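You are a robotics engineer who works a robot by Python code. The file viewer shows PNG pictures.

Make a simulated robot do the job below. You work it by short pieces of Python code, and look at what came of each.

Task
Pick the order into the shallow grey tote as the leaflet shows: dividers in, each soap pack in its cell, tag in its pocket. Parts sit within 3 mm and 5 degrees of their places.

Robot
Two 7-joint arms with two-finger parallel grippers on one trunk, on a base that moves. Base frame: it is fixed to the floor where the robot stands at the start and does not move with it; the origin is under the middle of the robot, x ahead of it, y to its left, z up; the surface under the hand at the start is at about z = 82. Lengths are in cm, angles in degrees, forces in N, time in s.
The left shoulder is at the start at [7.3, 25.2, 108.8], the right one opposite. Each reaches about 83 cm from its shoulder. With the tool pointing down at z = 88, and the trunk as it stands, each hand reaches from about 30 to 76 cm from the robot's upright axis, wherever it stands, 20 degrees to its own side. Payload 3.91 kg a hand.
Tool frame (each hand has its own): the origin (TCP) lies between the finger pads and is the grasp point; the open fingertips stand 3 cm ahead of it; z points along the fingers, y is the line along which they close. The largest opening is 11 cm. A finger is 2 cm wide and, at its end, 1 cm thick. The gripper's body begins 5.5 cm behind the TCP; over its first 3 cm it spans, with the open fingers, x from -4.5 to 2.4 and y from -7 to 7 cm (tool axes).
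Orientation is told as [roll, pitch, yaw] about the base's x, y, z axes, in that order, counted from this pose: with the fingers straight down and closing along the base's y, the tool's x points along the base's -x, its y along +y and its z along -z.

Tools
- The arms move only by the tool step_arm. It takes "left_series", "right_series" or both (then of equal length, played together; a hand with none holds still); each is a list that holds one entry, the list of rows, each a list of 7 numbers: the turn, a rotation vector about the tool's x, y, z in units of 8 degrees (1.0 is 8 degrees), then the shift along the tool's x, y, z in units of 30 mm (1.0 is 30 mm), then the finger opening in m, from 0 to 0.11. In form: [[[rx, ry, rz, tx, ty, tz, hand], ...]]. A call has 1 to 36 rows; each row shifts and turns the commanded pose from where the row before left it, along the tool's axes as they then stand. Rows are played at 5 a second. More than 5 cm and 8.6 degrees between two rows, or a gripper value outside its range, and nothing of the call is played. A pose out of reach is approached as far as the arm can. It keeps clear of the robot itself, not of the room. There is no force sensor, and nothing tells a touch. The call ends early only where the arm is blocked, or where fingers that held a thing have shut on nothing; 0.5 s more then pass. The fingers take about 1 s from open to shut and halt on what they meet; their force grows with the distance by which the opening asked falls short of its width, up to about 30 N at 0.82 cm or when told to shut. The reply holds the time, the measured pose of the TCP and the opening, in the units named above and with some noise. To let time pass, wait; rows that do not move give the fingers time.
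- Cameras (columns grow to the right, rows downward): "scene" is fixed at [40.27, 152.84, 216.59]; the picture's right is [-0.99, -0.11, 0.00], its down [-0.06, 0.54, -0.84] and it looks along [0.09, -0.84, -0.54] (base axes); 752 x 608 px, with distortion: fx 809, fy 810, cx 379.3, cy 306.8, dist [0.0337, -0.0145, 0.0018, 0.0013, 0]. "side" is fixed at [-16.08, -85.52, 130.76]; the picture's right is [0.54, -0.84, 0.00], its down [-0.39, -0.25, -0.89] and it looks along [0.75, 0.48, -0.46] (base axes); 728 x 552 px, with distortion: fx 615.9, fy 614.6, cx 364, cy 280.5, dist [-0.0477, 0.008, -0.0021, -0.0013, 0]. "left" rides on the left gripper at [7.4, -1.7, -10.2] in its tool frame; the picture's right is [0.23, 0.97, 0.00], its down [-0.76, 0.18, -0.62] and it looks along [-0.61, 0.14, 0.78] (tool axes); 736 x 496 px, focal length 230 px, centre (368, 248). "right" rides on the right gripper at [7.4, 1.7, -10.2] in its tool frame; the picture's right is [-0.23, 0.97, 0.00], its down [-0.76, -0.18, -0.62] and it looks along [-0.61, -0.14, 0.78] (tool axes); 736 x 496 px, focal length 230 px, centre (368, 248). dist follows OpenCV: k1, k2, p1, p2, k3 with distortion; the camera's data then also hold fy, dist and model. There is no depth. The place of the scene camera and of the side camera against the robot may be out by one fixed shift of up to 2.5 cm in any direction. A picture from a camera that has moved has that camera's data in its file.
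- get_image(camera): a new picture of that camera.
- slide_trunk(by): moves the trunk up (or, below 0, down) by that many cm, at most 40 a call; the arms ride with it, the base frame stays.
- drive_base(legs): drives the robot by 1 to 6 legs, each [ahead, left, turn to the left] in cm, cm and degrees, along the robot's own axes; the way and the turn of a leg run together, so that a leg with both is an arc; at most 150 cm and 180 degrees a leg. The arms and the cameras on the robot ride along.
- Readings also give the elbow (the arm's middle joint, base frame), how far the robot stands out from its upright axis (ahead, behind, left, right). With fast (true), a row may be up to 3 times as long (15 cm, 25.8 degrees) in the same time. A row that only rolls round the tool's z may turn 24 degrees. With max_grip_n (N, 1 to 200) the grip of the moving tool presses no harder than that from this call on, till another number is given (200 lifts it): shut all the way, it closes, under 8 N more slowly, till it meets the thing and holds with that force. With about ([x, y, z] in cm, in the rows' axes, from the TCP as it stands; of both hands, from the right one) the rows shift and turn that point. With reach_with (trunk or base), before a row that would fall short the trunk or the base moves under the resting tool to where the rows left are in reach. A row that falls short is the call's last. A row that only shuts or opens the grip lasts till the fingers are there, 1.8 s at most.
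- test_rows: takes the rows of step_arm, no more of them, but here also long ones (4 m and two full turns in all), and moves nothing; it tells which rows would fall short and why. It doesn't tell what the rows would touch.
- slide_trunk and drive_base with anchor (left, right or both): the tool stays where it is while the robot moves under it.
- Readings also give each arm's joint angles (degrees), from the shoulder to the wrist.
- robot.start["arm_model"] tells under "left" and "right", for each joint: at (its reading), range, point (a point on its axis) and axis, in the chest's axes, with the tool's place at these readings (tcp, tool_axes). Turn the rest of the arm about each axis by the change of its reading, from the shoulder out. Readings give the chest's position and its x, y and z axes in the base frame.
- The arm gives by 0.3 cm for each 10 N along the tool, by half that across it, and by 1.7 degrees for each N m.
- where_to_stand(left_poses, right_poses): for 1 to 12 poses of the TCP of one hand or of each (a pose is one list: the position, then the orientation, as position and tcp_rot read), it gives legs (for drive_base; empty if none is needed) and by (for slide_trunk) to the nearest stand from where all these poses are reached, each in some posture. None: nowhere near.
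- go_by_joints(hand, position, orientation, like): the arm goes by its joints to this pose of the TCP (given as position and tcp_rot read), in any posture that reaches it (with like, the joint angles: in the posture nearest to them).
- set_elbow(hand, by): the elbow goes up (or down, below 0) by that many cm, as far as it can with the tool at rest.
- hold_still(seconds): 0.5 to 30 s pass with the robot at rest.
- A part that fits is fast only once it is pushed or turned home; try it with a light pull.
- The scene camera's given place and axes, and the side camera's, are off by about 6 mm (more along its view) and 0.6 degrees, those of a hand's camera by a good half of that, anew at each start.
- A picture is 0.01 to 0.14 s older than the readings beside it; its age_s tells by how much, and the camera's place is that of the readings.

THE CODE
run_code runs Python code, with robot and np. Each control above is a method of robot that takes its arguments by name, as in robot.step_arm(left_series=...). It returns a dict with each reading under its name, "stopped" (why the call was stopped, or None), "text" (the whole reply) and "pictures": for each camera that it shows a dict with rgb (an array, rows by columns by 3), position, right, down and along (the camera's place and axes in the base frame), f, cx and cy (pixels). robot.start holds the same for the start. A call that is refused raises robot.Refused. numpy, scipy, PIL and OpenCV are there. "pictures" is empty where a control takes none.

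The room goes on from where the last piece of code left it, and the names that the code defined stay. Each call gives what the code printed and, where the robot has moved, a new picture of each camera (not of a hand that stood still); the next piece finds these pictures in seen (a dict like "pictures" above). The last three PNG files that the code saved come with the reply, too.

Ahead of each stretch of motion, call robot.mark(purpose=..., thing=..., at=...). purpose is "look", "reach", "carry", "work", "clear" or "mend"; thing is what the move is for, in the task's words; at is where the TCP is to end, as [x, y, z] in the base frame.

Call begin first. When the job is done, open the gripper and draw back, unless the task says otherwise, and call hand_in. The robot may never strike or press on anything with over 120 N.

Request:
begin()

```text
The code runs in /workdir/runs/start0.
time_s: 0.0
left_position: [41.06, 13.44, 106.27]
left_tcp_rot: [0.0, 0.0, 0.0]
left_width: 10.99
left_joint angles: [128.4, 34.5, -68.6, 115.4, 107.8, -110.0, 85.3]
left_elbow: [35.95, 41.72, 113.72]
right_position: [41.04, -13.52, 113.83]
right_tcp_rot: [0.0, 0.1, -0.1]
right_width: 11.01
right_joint angles: [137.7, 31.6, -66.8, 106.6, -64.6, 115.2, -96.1]
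right_elbow: [35.41, -40.43, 118.83]
trunk travel left (down, up): [-35.2, 16.2]
robot x, y, heading: [0.08, -0.02, -0.2]
stands out: [46.0, 30.6, 48.9, 47.5]
chest position: [5.51, 0.0, 109.86]
chest axes: [[0.8607, 0.0, -0.5092], [0.0, 1.0, 0.0], [0.5092, 0.0, 0.8607]]
at 0 s; pictures: scene, right, left, side
```

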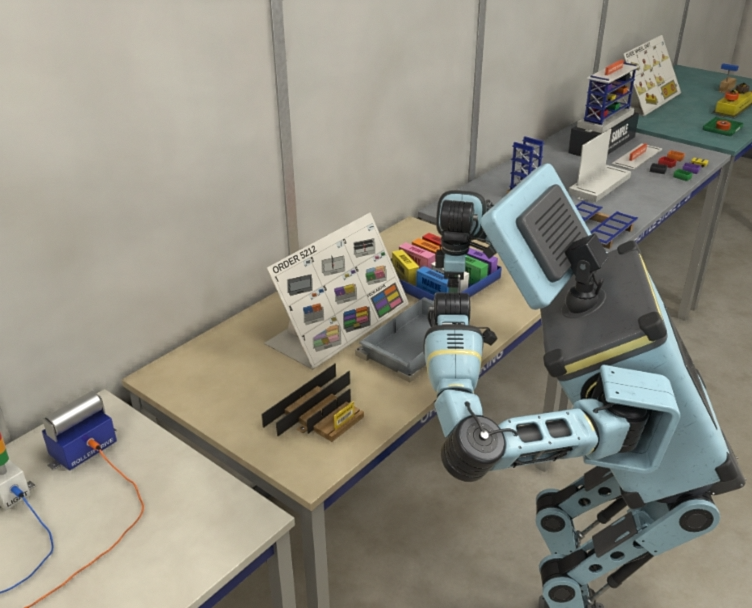

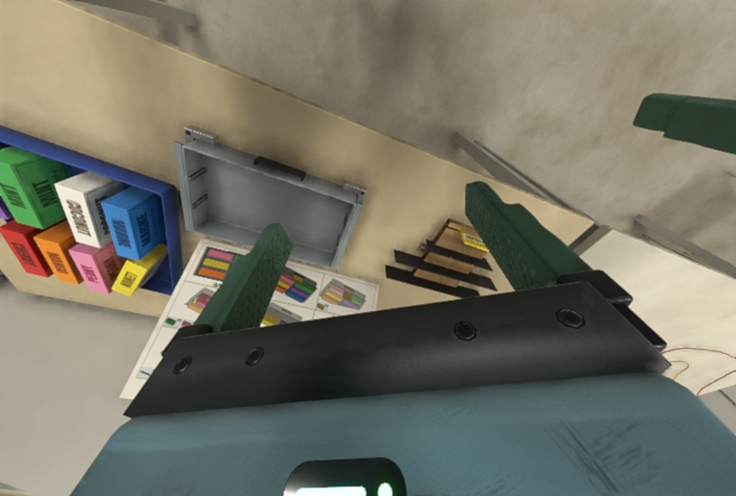

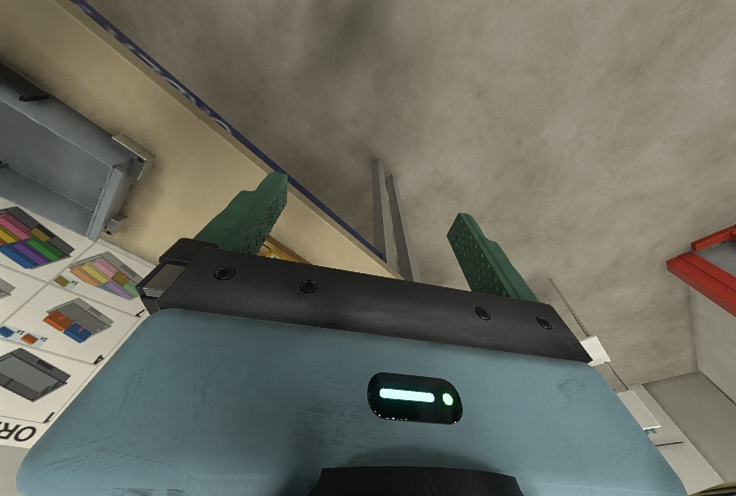

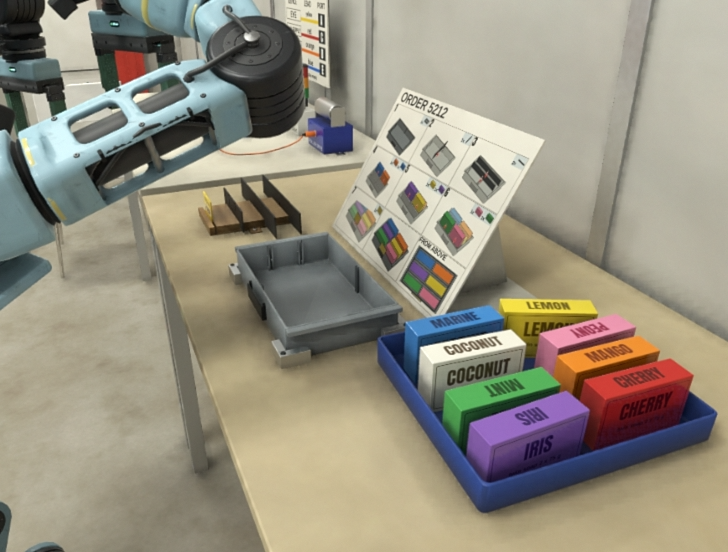

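```python
import cv2, os
from PIL import Image
print(robot.start.keys())
P=robot.start['pictures']
for k,v in P.items():
    print(k,{a:(b if a!='rgb' else b.shape) for a,b in v.items()})
print(robot.start['arm_model'])
def crop(p,x0,y0,x1,y1,s,name):
    im=p['rgb'] if isinstance(p,dict) else p
    c=cv2.resize(np.ascontiguousarray(im[y0:y1,x0:x1]).astype(np.uint8),None,fx=s,fy=s,interpolation=cv2.INTER_CUBIC)
    Image.fromarray(c).save(name)
crop(P['side'],320,70,560,330,5,'a.png')
crop(P['scene'],250,200,430,380,7,'b.png')
crop(P['scene'],240,340,400,460,7,'c.png')
```

```text
dict_keys(['stopped', 'text', 'time_s', 'left_position', 'left_tcp_rot', 'left_width', 'left_joint angles', 'left_elbow', 'right_position', 'right_tcp_rot', 'right_width', 'right_joint angles', 'right_elbow', 'trunk travel left (down, up)', 'robot x, y, heading', 'stands out', 'chest position', 'chest axes', 'pictures', 'arm_model'])
scene {'position': array([ 40.27, 152.84, 216.59]), 'right': array([-0.9939, -0.1099,  0.    ]), 'down': array([-0.0596,  0.5388, -0.8403]), 'along': array([ 0.0924, -0.8352, -0.5421]), 'f': 809.0, 'cx': 379.3, 'cy': 306.8, 'fy': 810.0, 'dist': array([ 0.0337, -0.0145,  0.0018,  0.0013,  0.    ]), 'model': 'radial', 'age_s': 0.119, 'rgb': (608, 752, 3)}
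right {'position': array([ 33.68, -11.82, 124.19]), 'right': array([ 0.2283,  0.9736, -0.0018]), 'down': array([ 0.7613, -0.1773,  0.6237]), 'along': array([ 0.6069, -0.1438, -0.7816]), 'f': 230.5, 'cx': 368.0, 'cy': 248.0, 'age_s': 0.109, 'rgb': (496, 736, 3)}
left {'position': array([ 33.68,  11.85, 116.49]), 'right': array([-2.265e-01,  9.740e-01, -9.000e-04]), 'down': array([0.7622, 0.1779, 0.6224]), 'along': array([ 0.6063,  0.1403, -0.7827]), 'f': 230.5, 'cx': 368.0, 'cy': 248.0, 'age_s': 0.122, 'rgb': (496, 736, 3)}
side {'position': array([-16.08, -85.52, 130.76]), 'right': array([ 0.5411, -0.841 ,  0.    ]), 'down': array([-0.3851, -0.2478, -0.889 ]), 'along': array([ 0.7476,  0.481 , -0.4579]), 'f': 615.9, 'cx': 364.0, 'cy': 280.5, 'fy': 614.6, 'dist': array([-0.0477,  0.008 , -0.0021, -0.0013,  0.    ]), 'model': 'radial', 'age_s': 0.096, 'rgb': (552, 728, 3)}
{'left': {'at': [128.4, 34.47, -68.62, 115.42, 107.82, -110.0, 85.33], 'range': [[-66.0, 170.0], [-23.0, 147.0], [-147.0, 147.0], [2.0, 144.0], [-164.0, 164.0], [-115.0, 115.0], [-172.0, 172.0]], 'point': [[2.0, 18.2, 0.0], [2.0, 25.2, 0.0], [8.45, 30.85, 5.11], [24.06, 41.73, 18.88], [24.98, 33.07, 24.34], [22.71, 13.51, 31.32], [25.51, 13.51, 26.58]], 'axis': [[0.0, -1.0, 0.0], [-0.6212, 0.0, 0.7837], [-0.6461, -0.566, -0.5121], [0.7401, -0.3005, -0.6016], [0.1088, 0.9363, -0.3339], [-0.8582, -0.081, -0.5068], [-0.5086, 0.0009, 0.861]], 'slides': [False, False, False, False, False, False, False], 'tcp': [32.37, 13.5, 14.96], 'tool_axes': [[-0.861, 0.0004, -0.5086], [0.0008, 1.0, -0.0005], [0.5086, -0.0009, -0.861]]}, 'right': {'at': [137.72, 31.61, -66.82, 106.58, -64.56, 115.16, -96.14], 'range': [[-66.0, 170.0], [-23.0, 147.0], [-147.0, 147.0], [2.0, 144.0], [-164.0, 164.0], [-115.0, 115.0], [-172.0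, 172.0]], 'point': [[2.0, -18.2, 0.0], [2.0, -25.2, 0.0], [7.72, -30.43, 6.29], [21.17, -40.3, 22.83], [21.54, -32.29, 29.26], [18.79, -13.49, 37.95], [21.59, -13.49, 33.21]], 'axis': [[0.0, -1.0, 0.0], [0.7399, 0.0, -0.6727], [0.5729, -0.5242, 0.6301], [-0.819, -0.3351, 0.4658], [-0.1319, 0.8999, 0.4157], [-0.8561, 0.108, -0.5054], [0.5084, -0.0003, -0.8611]], 'slides': [False, False, False, False, False, False, False], 'tcp': [28.45, -13.49, 21.58], 'tool_axes': [[-0.8611, 0.0011, -0.5084], [0.0011, 1.0, 0.0003], [0.5084, -0.0003, -0.8611]]}}
at 0 s; pictures: a.png, b.png, c.png
```

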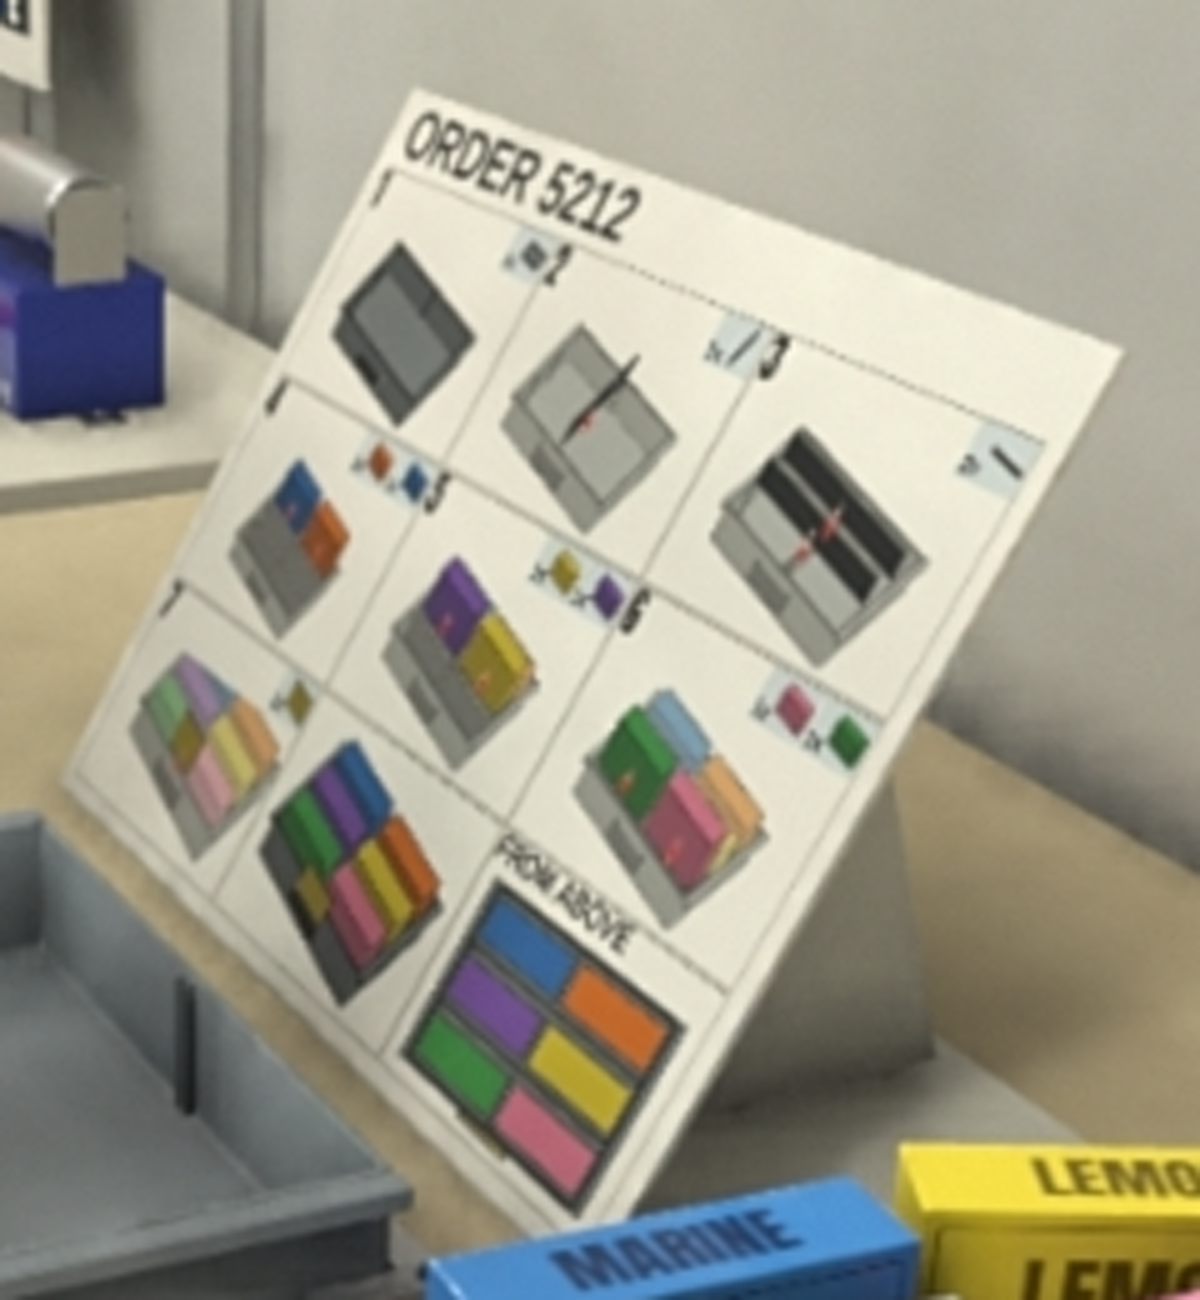

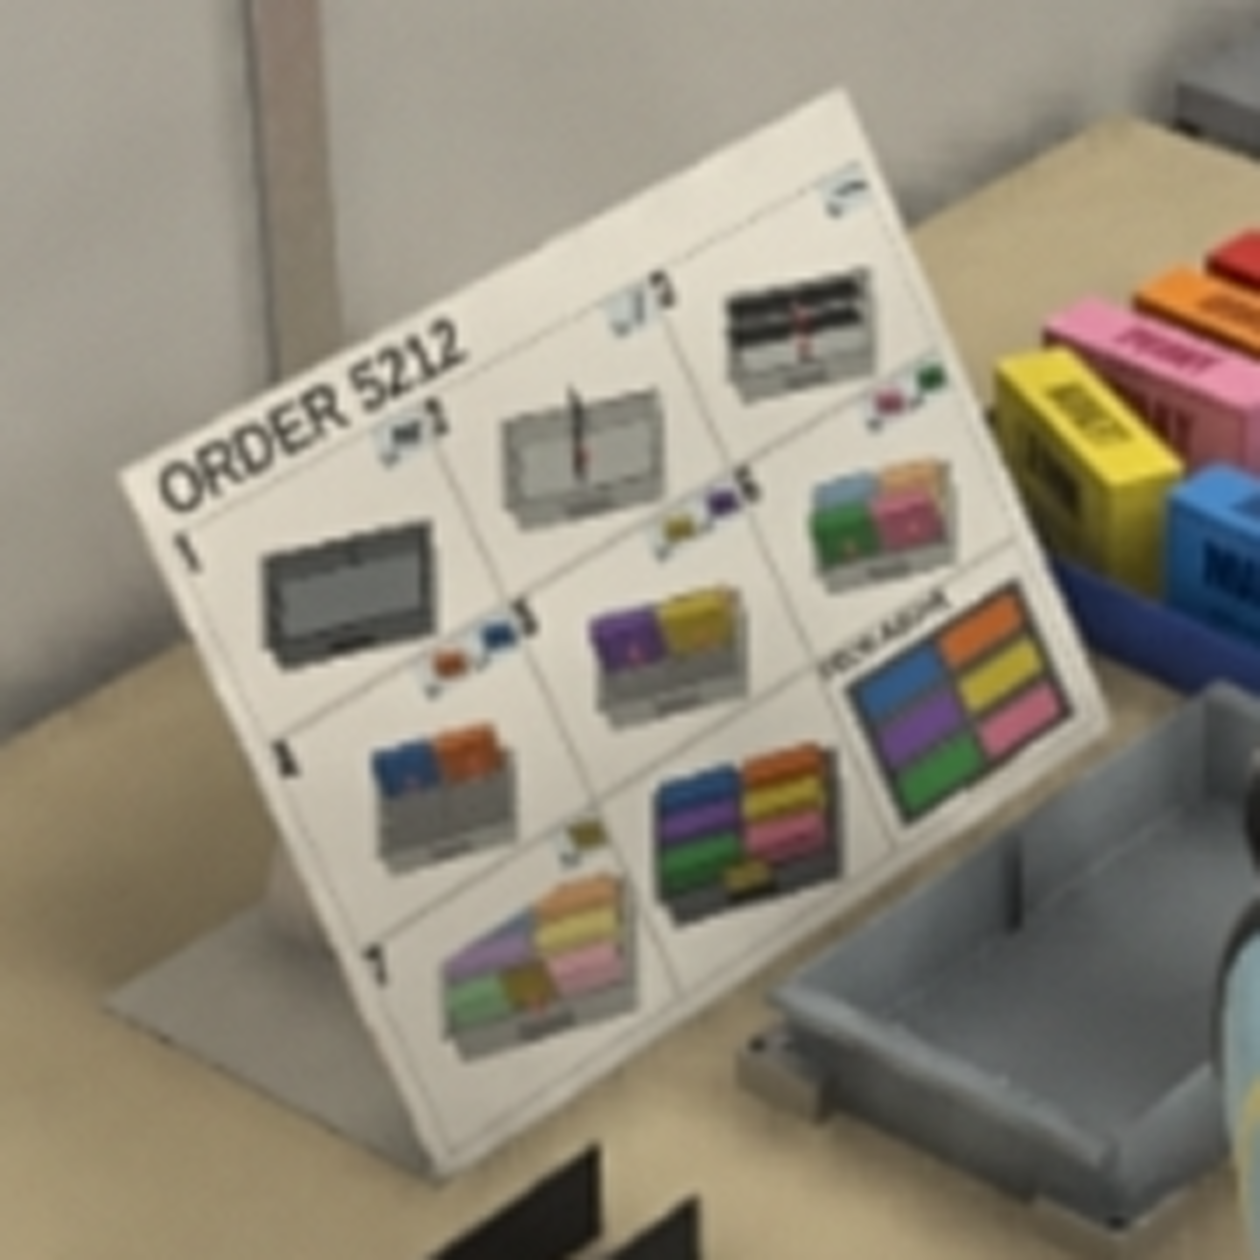

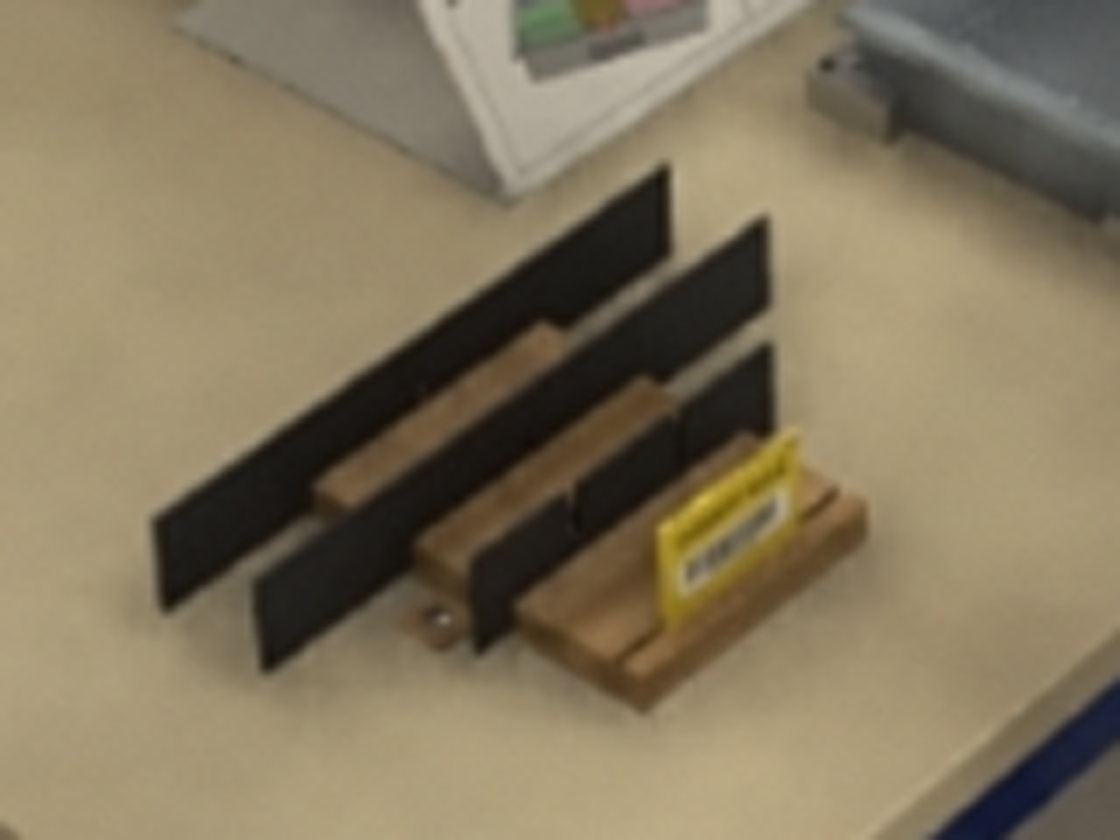

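```python
def avg(cam,n=6):
    ims=[]
    for i in range(n):
        r=robot.get_image(camera=cam); p=r['pictures'][cam]; ims.append(p['rgb'].astype(np.float32))
    p=dict(p); p['rgb']=np.clip(np.mean(ims,0)+.5,0,255).astype(np.uint8); p['float']=np.mean(ims,0)
    return p
A={c:avg(c) for c in ['scene','side','left','right']}
r=robot.get_image(camera='side'); print(r['text'])
crop(A['side'],215,215,425,385,6,'a.png')
crop(A['right'],160,110,380,290,6,'b.png')
crop(A['right'],370,195,520,315,8,'c.png')
```

```text
taken
at 0 s; pictures: a.png, b.png, c.png
```

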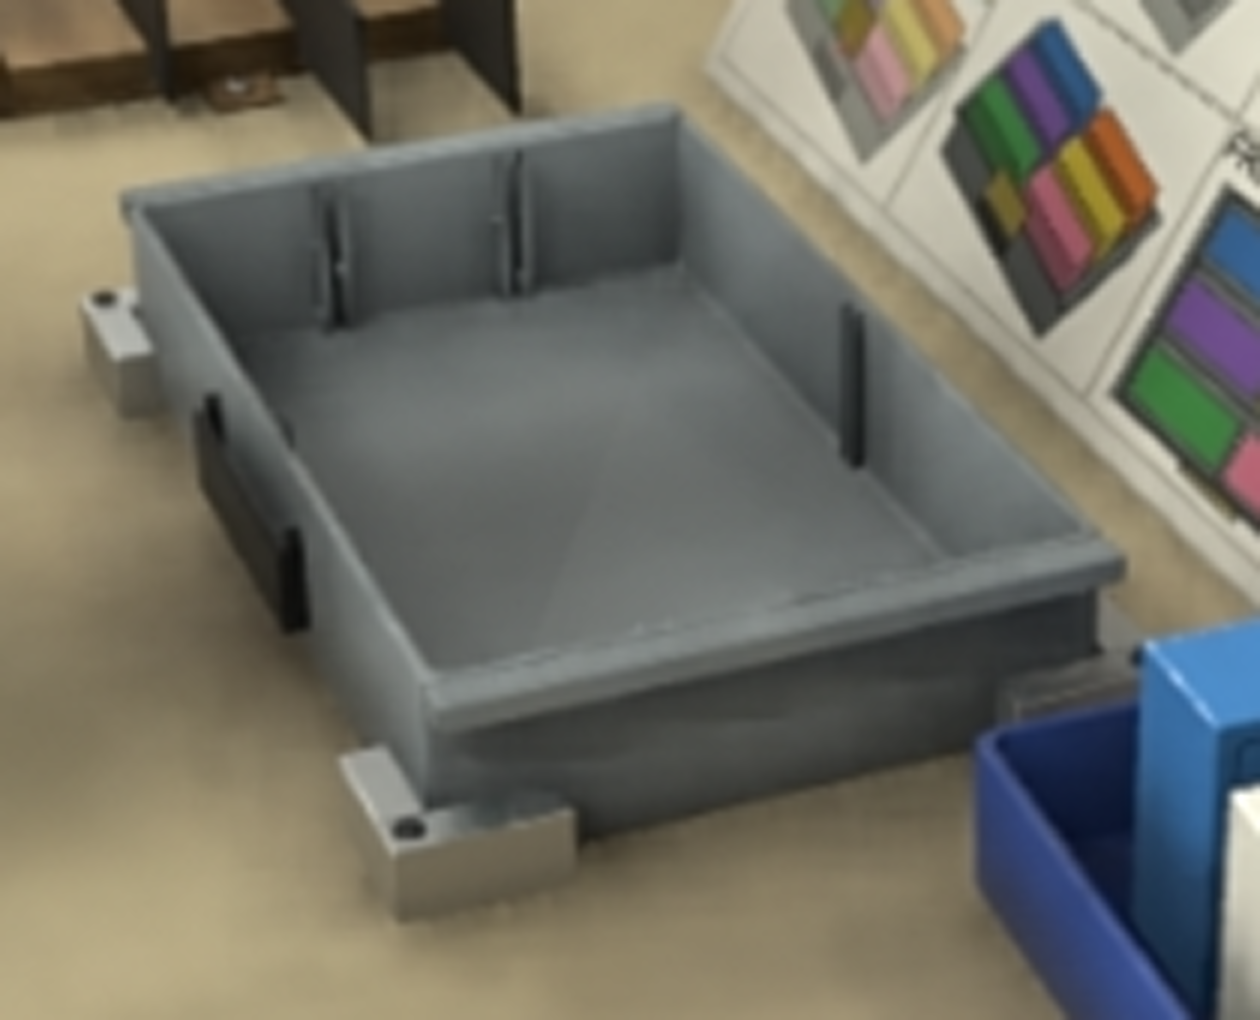

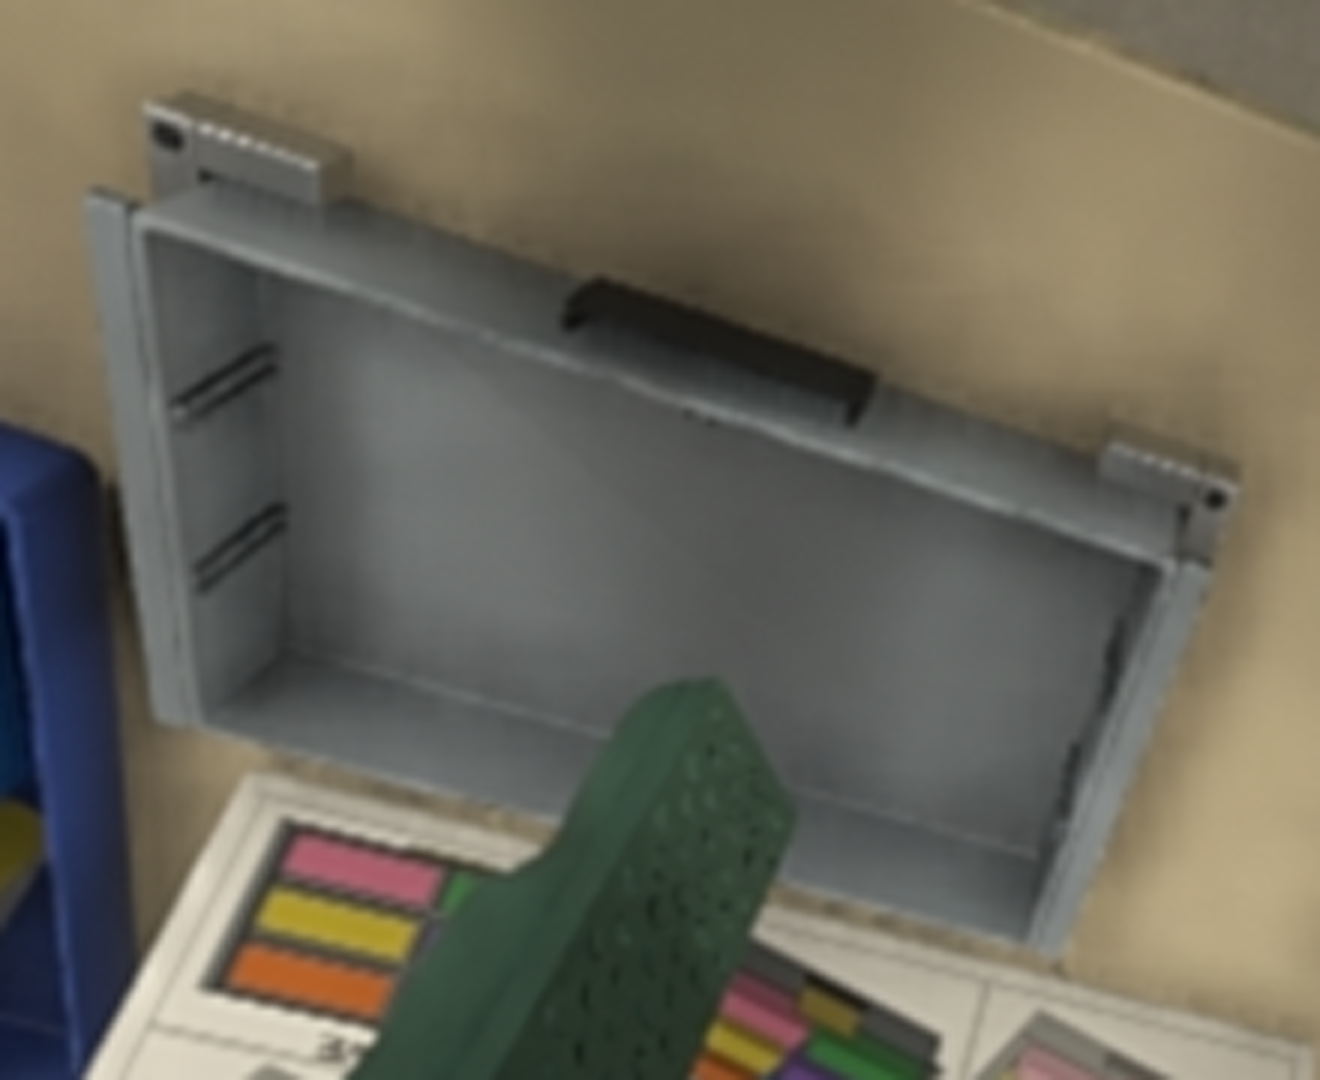

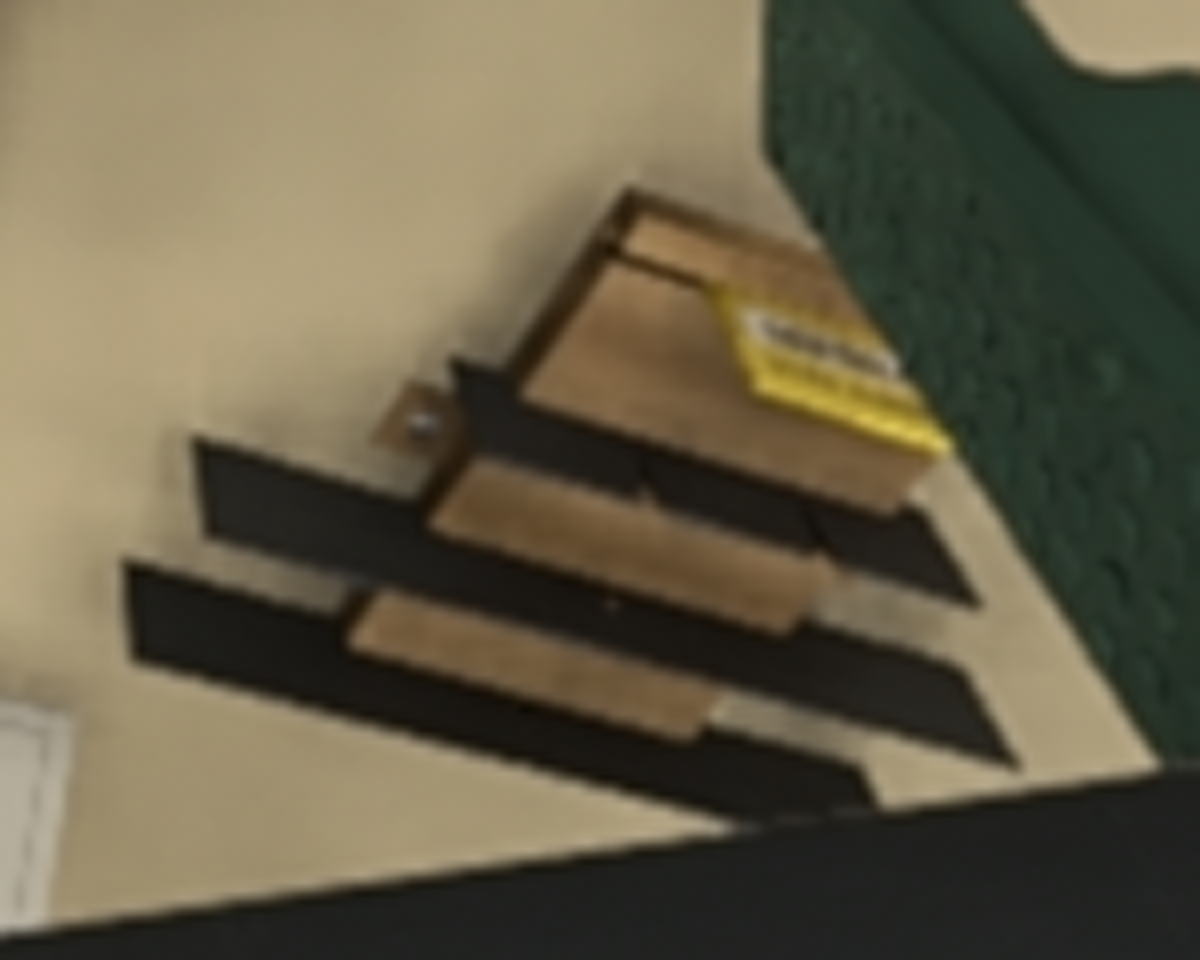

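```python
def ray(p,u,v):
    fx=p['f']; fy=p.get('fy',fx)
    if 'dist' in p:
        K=np.array([[fx,0,p['cx']],[0,fy,p['cy']],[0,0,1.]])
        x,y=cv2.undistortPoints(np.array([[[u,v]]],float),K,np.array(p['dist'],float))[0,0]
    else: x,y=(u-p['cx'])/fx,(v-p['cy'])/fy
    d=np.array(p['along'])+x*np.array(p['right'])+y*np.array(p['down'])
    return np.array(p['position'],float),d/np.linalg.norm(d)
def proj(p,X):
    X=np.atleast_2d(np.array(X,float))-p['position']
    z=X@p['along']; x=X@p['right']/z; y=X@p['down']/z
    if 'dist' in p:
        k1,k2,p1,p2,k3=p['dist']; r2=x*x+y*y; g=1+k1*r2+k2*r2**2+k3*r2**3
        x,y=x*g+2*p1*x*y+p2*(r2+2*x*x), y*g+p1*(r2+2*y*y)+2*p2*x*y
    return np.stack([p['f']*x+p['cx'],p.get('fy',p['f'])*y+p['cy']],1)
def onz(p,u,v,z):
    o,d=ray(p,u,v); return o+d*(z-o[2])/d[2]
def tri(obs):
    Am=np.zeros((3,3));b=np.zeros(3);R=[ray(*o) for o in obs]
    for o,d in R:
        M=np.eye(3)-np.outer(d,d);Am+=M;b+=M@o
    X=np.linalg.solve(Am,b)
    return X,[float(np.linalg.norm(np.cross(X-o,d))) for o,d in R]
def gcrop(p,x0,y0,x1,y1,s,name,step=10,pts=None,lines=None,gain=1.0,gamma=1.0):
    im=p['rgb'][y0:y1,x0:x1].astype(np.float32)
    im=np.clip(255*(np.clip(im*gain,0,255)/255)**gamma,0,255).astype(np.uint8)
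    c=cv2.resize(im,None,fx=s,fy=s,interpolation=cv2.INTER_CUBIC)
    f=lambda u,v:((u-x0+.5)*s-.5,(v-y0+.5)*s-.5)
    if step:
        for u in range((x0//step+1)*step,x1,step):
            X=int(round(f(u,0)[0])); cv2.line(c,(X,0),(X,8),(255,0,0),1); cv2.putText(c,str(u),(X-12,20),0,.4,(255,0,0),1)
            for v in range((y0//step+1)*step,y1,step):
                Y=int(round(f(0,v)[1])); cv2.circle(c,(X,Y),1,(255,0,0),-1)
        for v in range((y0//step+1)*step,y1,step):
            Y=int(round(f(0,v)[1])); cv2.putText(c,str(v),(2,Y+4),0,.4,(255,0,0),1)
    if lines is not None:
        for a,b in lines:
            q=proj(p,np.linspace(a,b,8))
            q=np.array([f(*k) for k in q])
            if np.abs(q).max()<1e5: cv2.polylines(c,[np.round(q*16).astype(np.int32)],False,(0,255,0),1,cv2.LINE_AA,4)
    if pts is not None:
        for u,v in proj(p,pts):
            X,Y=f(u,v)
            if abs(X)<1e5 and abs(Y)<1e5: cv2.drawMarker(c,(int(round(X)),int(round(Y))),(255,0,255),cv2.MARKER_CROSS,10,1)
    Image.fromarray(c).save(name)
np.set_printoptions(precision=2,suppress=True,linewidth=150)
gcrop(A['scene'],345,285,455,395,10,'a.png')
gcrop(A['left'],0,50,180,260,6,'b.png')
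gcrop(A['side'],185,165,315,250,9,'c.png')
```

```text
at 0 s; pictures: a.png, b.png, c.png
```

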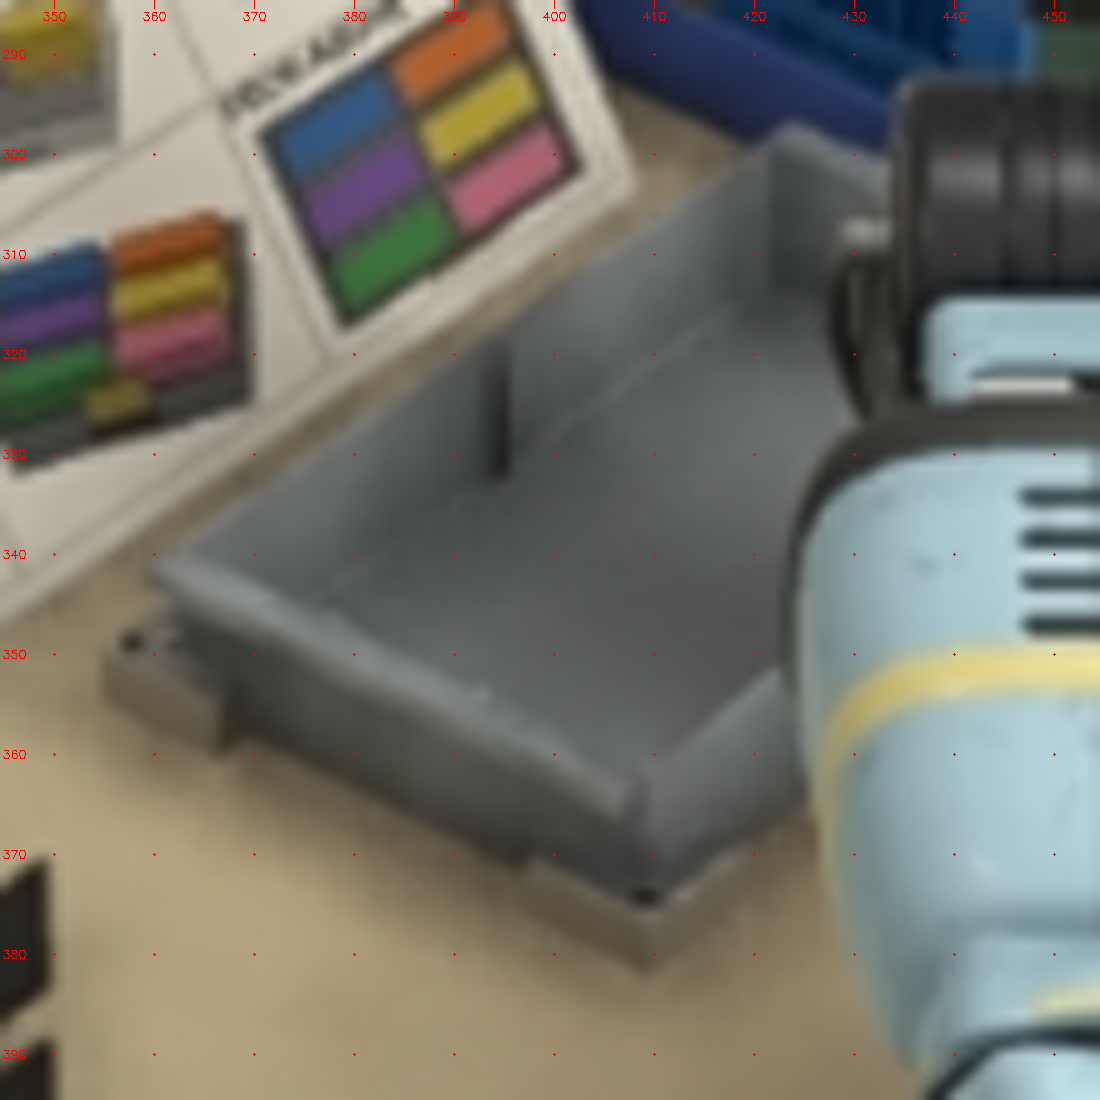

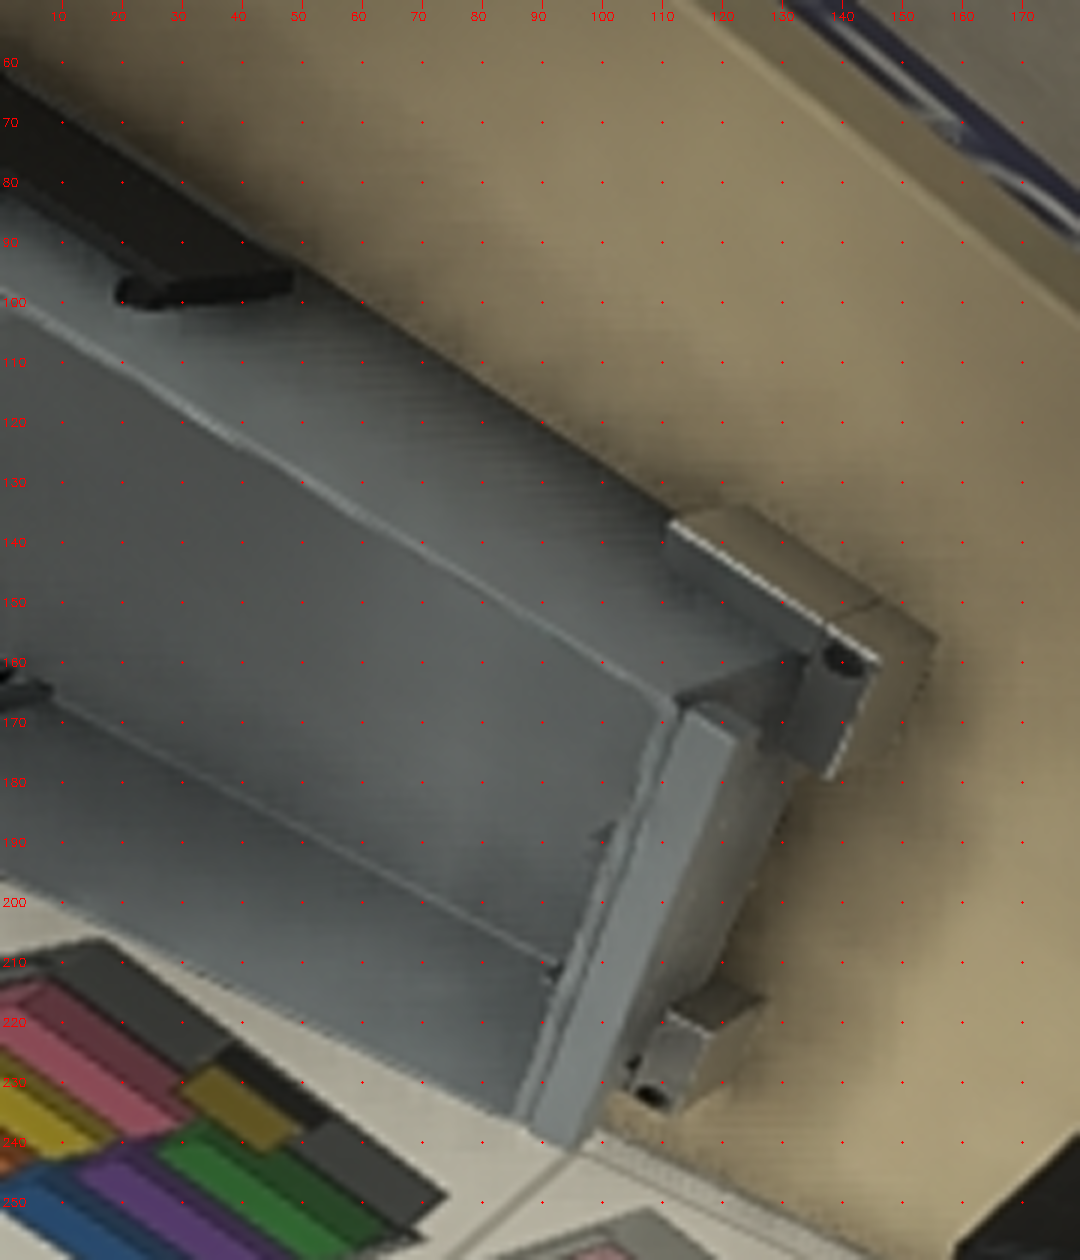

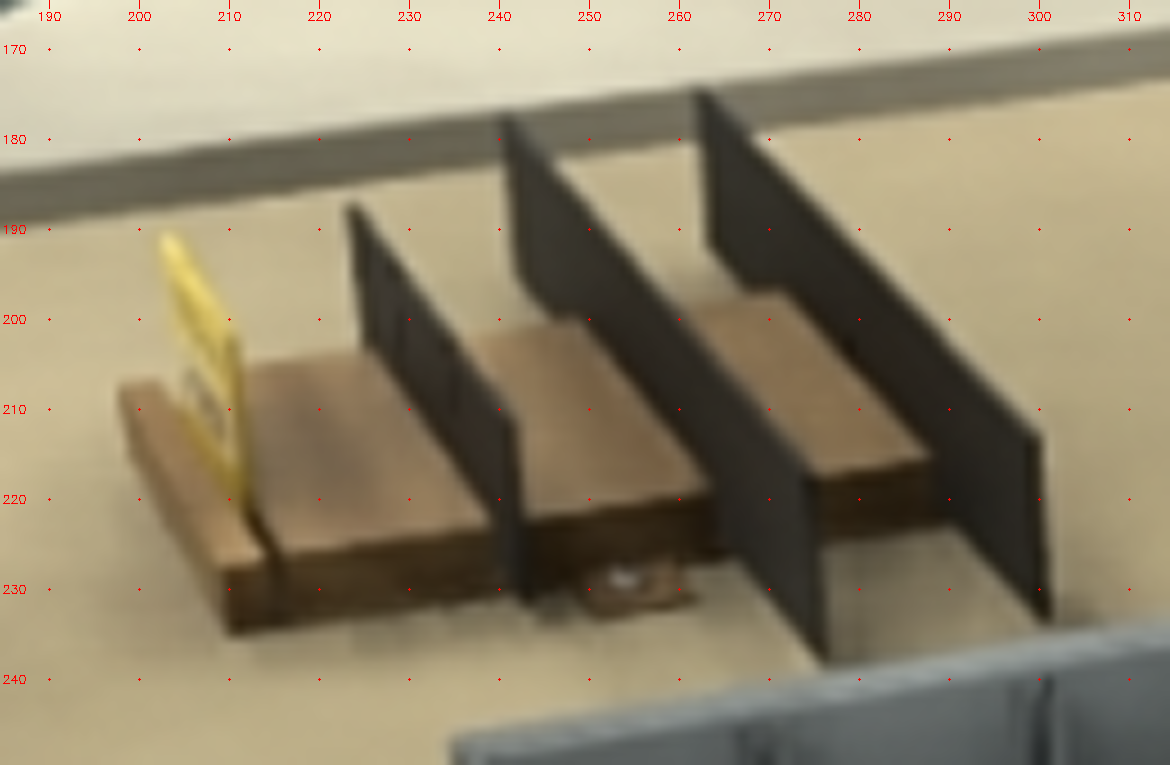

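```python
from scipy.spatial.transform import Rotation as Rot
from scipy.optimize import least_squares
def C(x0,y0,s): return lambda X,Y:(x0+(X+.5)/s-.5,y0+(Y+.5)/s-.5)
s1=C(215,215,6); r1=C(160,110,6); l1=C(0,50,6); c1=C(345,285,10); c2=C(240,340,7); s2=C(185,165,9); r2=C(370,195,8); s3=C(320,70,5); c3=C(250,200,7)
V={'side':('side',A['side']),'scene':('scene',A['scene']),'r0':('right',A['right']),'l0':('left',A['left'])}
OBS={
'sNR':{'side':s1(408,829),'r0':r1(167,134)},
'sNL':{'side':s1(103,298),'r0':r1(1216,497),'l0':l1(843,659),'scene':c1(645,896)},
'sFL':{'l0':l1(652,1096),'scene':c1(131,642)},
'tNR':{'side':s1(428,682),'r0':r1(140,220)},
'tNL':{'side':s1(135,203),'r0':r1(1170,565),'l0':l1(672,702)},
'tFL':{'side':s1(678,112),'r0':r1(1033,938),'l0':l1(520,1120)},
'tFR':{'side':s1(1090,532),'r0':r1(197,722),'scene':c1(772,140)},
'D1R':{'scene':c2(667,162),'side':s2(1038,435),'r0':r2(131,658)},
'D1L':{'scene':c2(153,517),'side':s2(703,90)},
'D2R':{'scene':c2(768,215),'side':s2(812,475),'r0':r2(207,535)},
'D2L':{'scene':c2(255,577),'side':s2(507,115),'r0':r2(1020,770)},
'D3R':{'scene':c2(772,342),'side':s2(513,420)},
'D3L':{'scene':c2(470,560),'side':s2(352,205),'r0':r2(982,607)},
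'D1Rb':{'scene':c2(670,255),'side':s2(1047,622),'r0':r2(123,562)},
'D2Rb':{'scene':c2(770,305),'side':s2(824,665),'r0':r2(192,437)},
'TgR':{'scene':c2(797,428),'side':s2(234,335),'r0':r2(757,392)},
'TgL':{'scene':c2(660,525),'side':s2(168,235),'r0':r2(948,448)},
'rkS':{'side':s2(625,577),'r0':r2(421,425)},
'lfTL':{'side':s3(415,88),'scene':c3(118,470)},
'lfTR':{'side':s3(1125,348),'scene':c3(842,88),'r0':(120.5,397)},
'lfBL':{'side':s3(62,780),'scene':c3(440,1170),'r0':r2(75,715)},
'lfBR':{'scene':c3(1110,722),'r0':r1(247,772)},
}
for k,o in OBS.items():
    X,e=tri([(V[c][1],*uv) for c,uv in o.items()]); print(k,X,np.array(e),list(o))
CAMS=['side','scene','right','left']
def corr(p,cam,par):
    q=dict(p); Rm=np.stack([p['right'],p['down'],p['along']],1).astype(float)
    U,_,Vt=np.linalg.svd(Rm); Rm=U@Vt
    q['position']=p['position']+Rm@par[:3]
    R2=Rm@Rot.from_rotvec(np.radians(par[3:6])).as_matrix()
    q['right'],q['down'],q['along']=R2.T
    return q
def BA(verbose=True):
    names=list(OBS); X0=[tri([(V[c][1],*uv) for c,uv in OBS[k].items()])[0] for k in names]
    def res(x):
        cp=x[:24].reshape(4,6); X=x[24:].reshape(-1,3); out=[]
        W={v:corr(p,c,cp[CAMS.index(c)]) for v,(c,p) in V.items()}
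        for k,Xk in zip(names,X):
            for v,uv in OBS[k].items(): out+=list((proj(W[v],Xk)[0]-uv)/0.5)
        for i,c in enumerate(CAMS):
            out+=list(cp[i,:3]/(1.5 if i<2 else .25))+list(cp[i,3:]/(.5 if i<2 else .3))
        return np.array(out)
    s=least_squares(res,np.r_[np.zeros(24),np.ravel(X0)])
    cp=s.x[:24].reshape(4,6); X=dict(zip(names,s.x[24:].reshape(-1,3)))
    if verbose:
        print(cp,s.cost)
        for k in names: print(k,X[k],{v:np.round(proj(corr(V[v][1],V[v][0],cp[CAMS.index(V[v][0])]),X[k])[0]-uv,1).tolist() for v,uv in OBS[k].items()})
    return cp,X
cp,X=BA()
```

```text
sNR [ 34.97 -40.36  85.61] [0.36 0.36] ['side', 'r0']
sNL [ 50.74 -16.42  85.53] [0.38 0.63 1.02 0.68] ['side', 'r0', 'l0', 'scene']
sFL [ 66.2  -27.45  84.24] [0.9 0.9] ['l0', 'scene']
tNR [ 36.32 -40.06  88.61] [0.39 0.39] ['side', 'r0']
tNL [ 50.96 -17.61  88.35] [0.46 0.9  0.92] ['side', 'r0', 'l0']
tFL [ 64.12 -26.37  88.27] [0.52 0.65 0.96] ['side', 'r0', 'l0']
tFR [ 49.65 -48.97  88.91] [0.47 0.08 0.55] ['side', 'r0', 'scene']
D1R [ 70.3  -16.01  88.56] [0.45 0.5  0.4 ] ['scene', 'side', 'r0']
D1L [84.94  6.45 88.63] [0.33 0.33] ['scene', 'side']
D2R [ 66.15 -13.29  88.51] [0.37 0.51 0.36] ['scene', 'side', 'r0']
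D2L [80.74  8.57 88.44] [0.35 0.69 0.58] ['scene', 'side', 'r0']
D3R [65.06 -5.52 88.58] [0.3 0.3] ['scene', 'side']
D3L [73.6   6.85 88.42] [0.36 0.7  0.59] ['scene', 'side', 'r0']
D1Rb [ 70.39 -15.98  84.3 ] [0.35 0.55 0.45] ['scene', 'side', 'r0']
D2Rb [ 66.17 -13.32  84.26] [0.36 0.59 0.4 ] ['scene', 'side', 'r0']
TgR [63.27  0.18 89.77] [0.27 0.63 0.52] ['scene', 'side', 'r0']
TgL [66.92  5.44 89.53] [0.64 1.08 1.  ] ['scene', 'side', 'r0']
rkS [66.21 -7.41 85.02] [0.39 0.39] ['side', 'r0']
lfTL [ 89.73 -26.42 110.27] [0.32 0.32] ['side', 'scene']
lfTR [ 66.56 -61.7  109.99] [0.26 0.47 0.29] ['side', 'scene', 'r0']
lfBL [ 76.86 -18.79  84.39] [0.57 0.62 0.42] ['side', 'scene', 'r0']
lfBR [ 54.19 -53.88  84.24] [0.28 0.28] ['scene', 'r0']
[[ 0.33  1.15  0.52  0.05  0.4  -0.42]
 [-0.83  0.48 -0.66 -0.19  0.21  0.09]
 [ 0.06 -0.28  0.08  0.36  0.22 -0.04]
 [-0.13  0.24 -0.16 -0.12 -0.18 -0.28]] 40.919413139953974
sNR [ 35.04 -41.12  84.29] {'side': [-0.1, 0.1], 'r0': [-0.1, 0.2]}
sNL [ 51.15 -16.91  84.25] {'side': [-0.1, -0.1], 'r0': [-0.2, 0.5], 'l0': [0.2, -0.2], 'scene': [0.1, 0.1]}
sFL [ 66.25 -27.    84.2 ] {'l0': [0.1, -0.1], 'scene': [-0.0, -0.2]}
tNR [ 36.4  -40.83  87.3 ] {'side': [0.3, -0.2], 'r0': [0.1, -0.4]}
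tNL [ 51.45 -18.21  87.31] {'side': [-0.0, 0.3], 'r0': [0.3, -0.2], 'l0': [-0.2, 0.3]}
tFL [ 64.81 -27.    87.39] {'side': [-0.5, 0.6], 'r0': [-0.2, 0.7], 'l0': [-0.0, 0.1]}
tFR [ 49.79 -49.62  87.47] {'side': [0.1, 0.0], 'r0': [0.1, 0.2], 'scene': [0.4, 0.0]}
D1R [ 70.92 -16.19  87.03] {'scene': [-0.0, -0.0], 'side': [-0.1, 0.1], 'r0': [-0.0, 0.1]}
D1L [85.64  5.9  86.94] {'scene': [0.0, 0.0], 'side': [0.0, -0.0]}
D2R [ 66.77 -13.42  86.93] {'scene': [-0.4, 0.0], 'side': [-0.2, -0.2], 'r0': [-0.3, -0.3]}
D2L [81.46  8.75 87.  ] {'scene': [-0.2, 0.2], 'side': [-0.3, -0.5], 'r0': [-0.5, -0.3]}
D3R [65.57 -6.12 86.9 ] {'scene': [-0.2, -0.3], 'side': [-0.2, 0.2]}
D3L [74.27  7.04 86.94] {'scene': [-0.2, 0.2], 'side': [-0.2, -0.3], 'r0': [-0.4, -0.1]}
D1Rb [ 71.02 -16.17  82.71] {'scene': [-0.4, -0.4], 'side': [-0.0, -0.0], 'r0': [0.0, -0.4]}
D2Rb [ 66.78 -13.45  82.62] {'scene': [-0.4, 0.1], 'side': [-0.1, -0.3], 'r0': [-0.3, -0.4]}
TgR [63.89  0.32 88.22] {'scene': [-0.7, 0.1], 'side': [-0.2, -0.7], 'r0': [-0.5, -0.8]}
TgL [67.46  5.54 88.04] {'scene': [1.4, -0.4], 'side': [1.4, 1.4], 'r0': [1.7, 0.8]}
rkS [67.81 -6.98 82.76] {'side': [0.1, -0.1], 'r0': [0.0, -0.1]}
lfTL [ 90.17 -27.   108.92] {'side': [0.1, -0.1], 'scene': [0.1, 0.2]}
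lfTR [ 66.76 -62.22 108.92] {'side': [0.0, -0.1], 'scene': [0.1, -0.2], 'r0': [0.1, -0.2]}
lfBL [ 77.52 -19.    82.84] {'side': [0.0, 0.0], 'scene': [0.4, 0.6], 'r0': [-0.1, 0.7]}
lfBR [ 54.22 -54.32  82.69] {'scene': [0.0, 0.1], 'r0': [-0.0, 0.0]}
at 0 s; pictures: none, as the robot has not moved
```

```python
gcrop(A['side'],390,285,710,495,4,'a.png',step=0)
gcrop(A['right'],0,125,190,305,6,'b.png',step=0)
gcrop(A['scene'],380,220,510,305,9,'c.png',step=0)
```

```text
at 0 s; pictures: a.png, b.png, c.png
```

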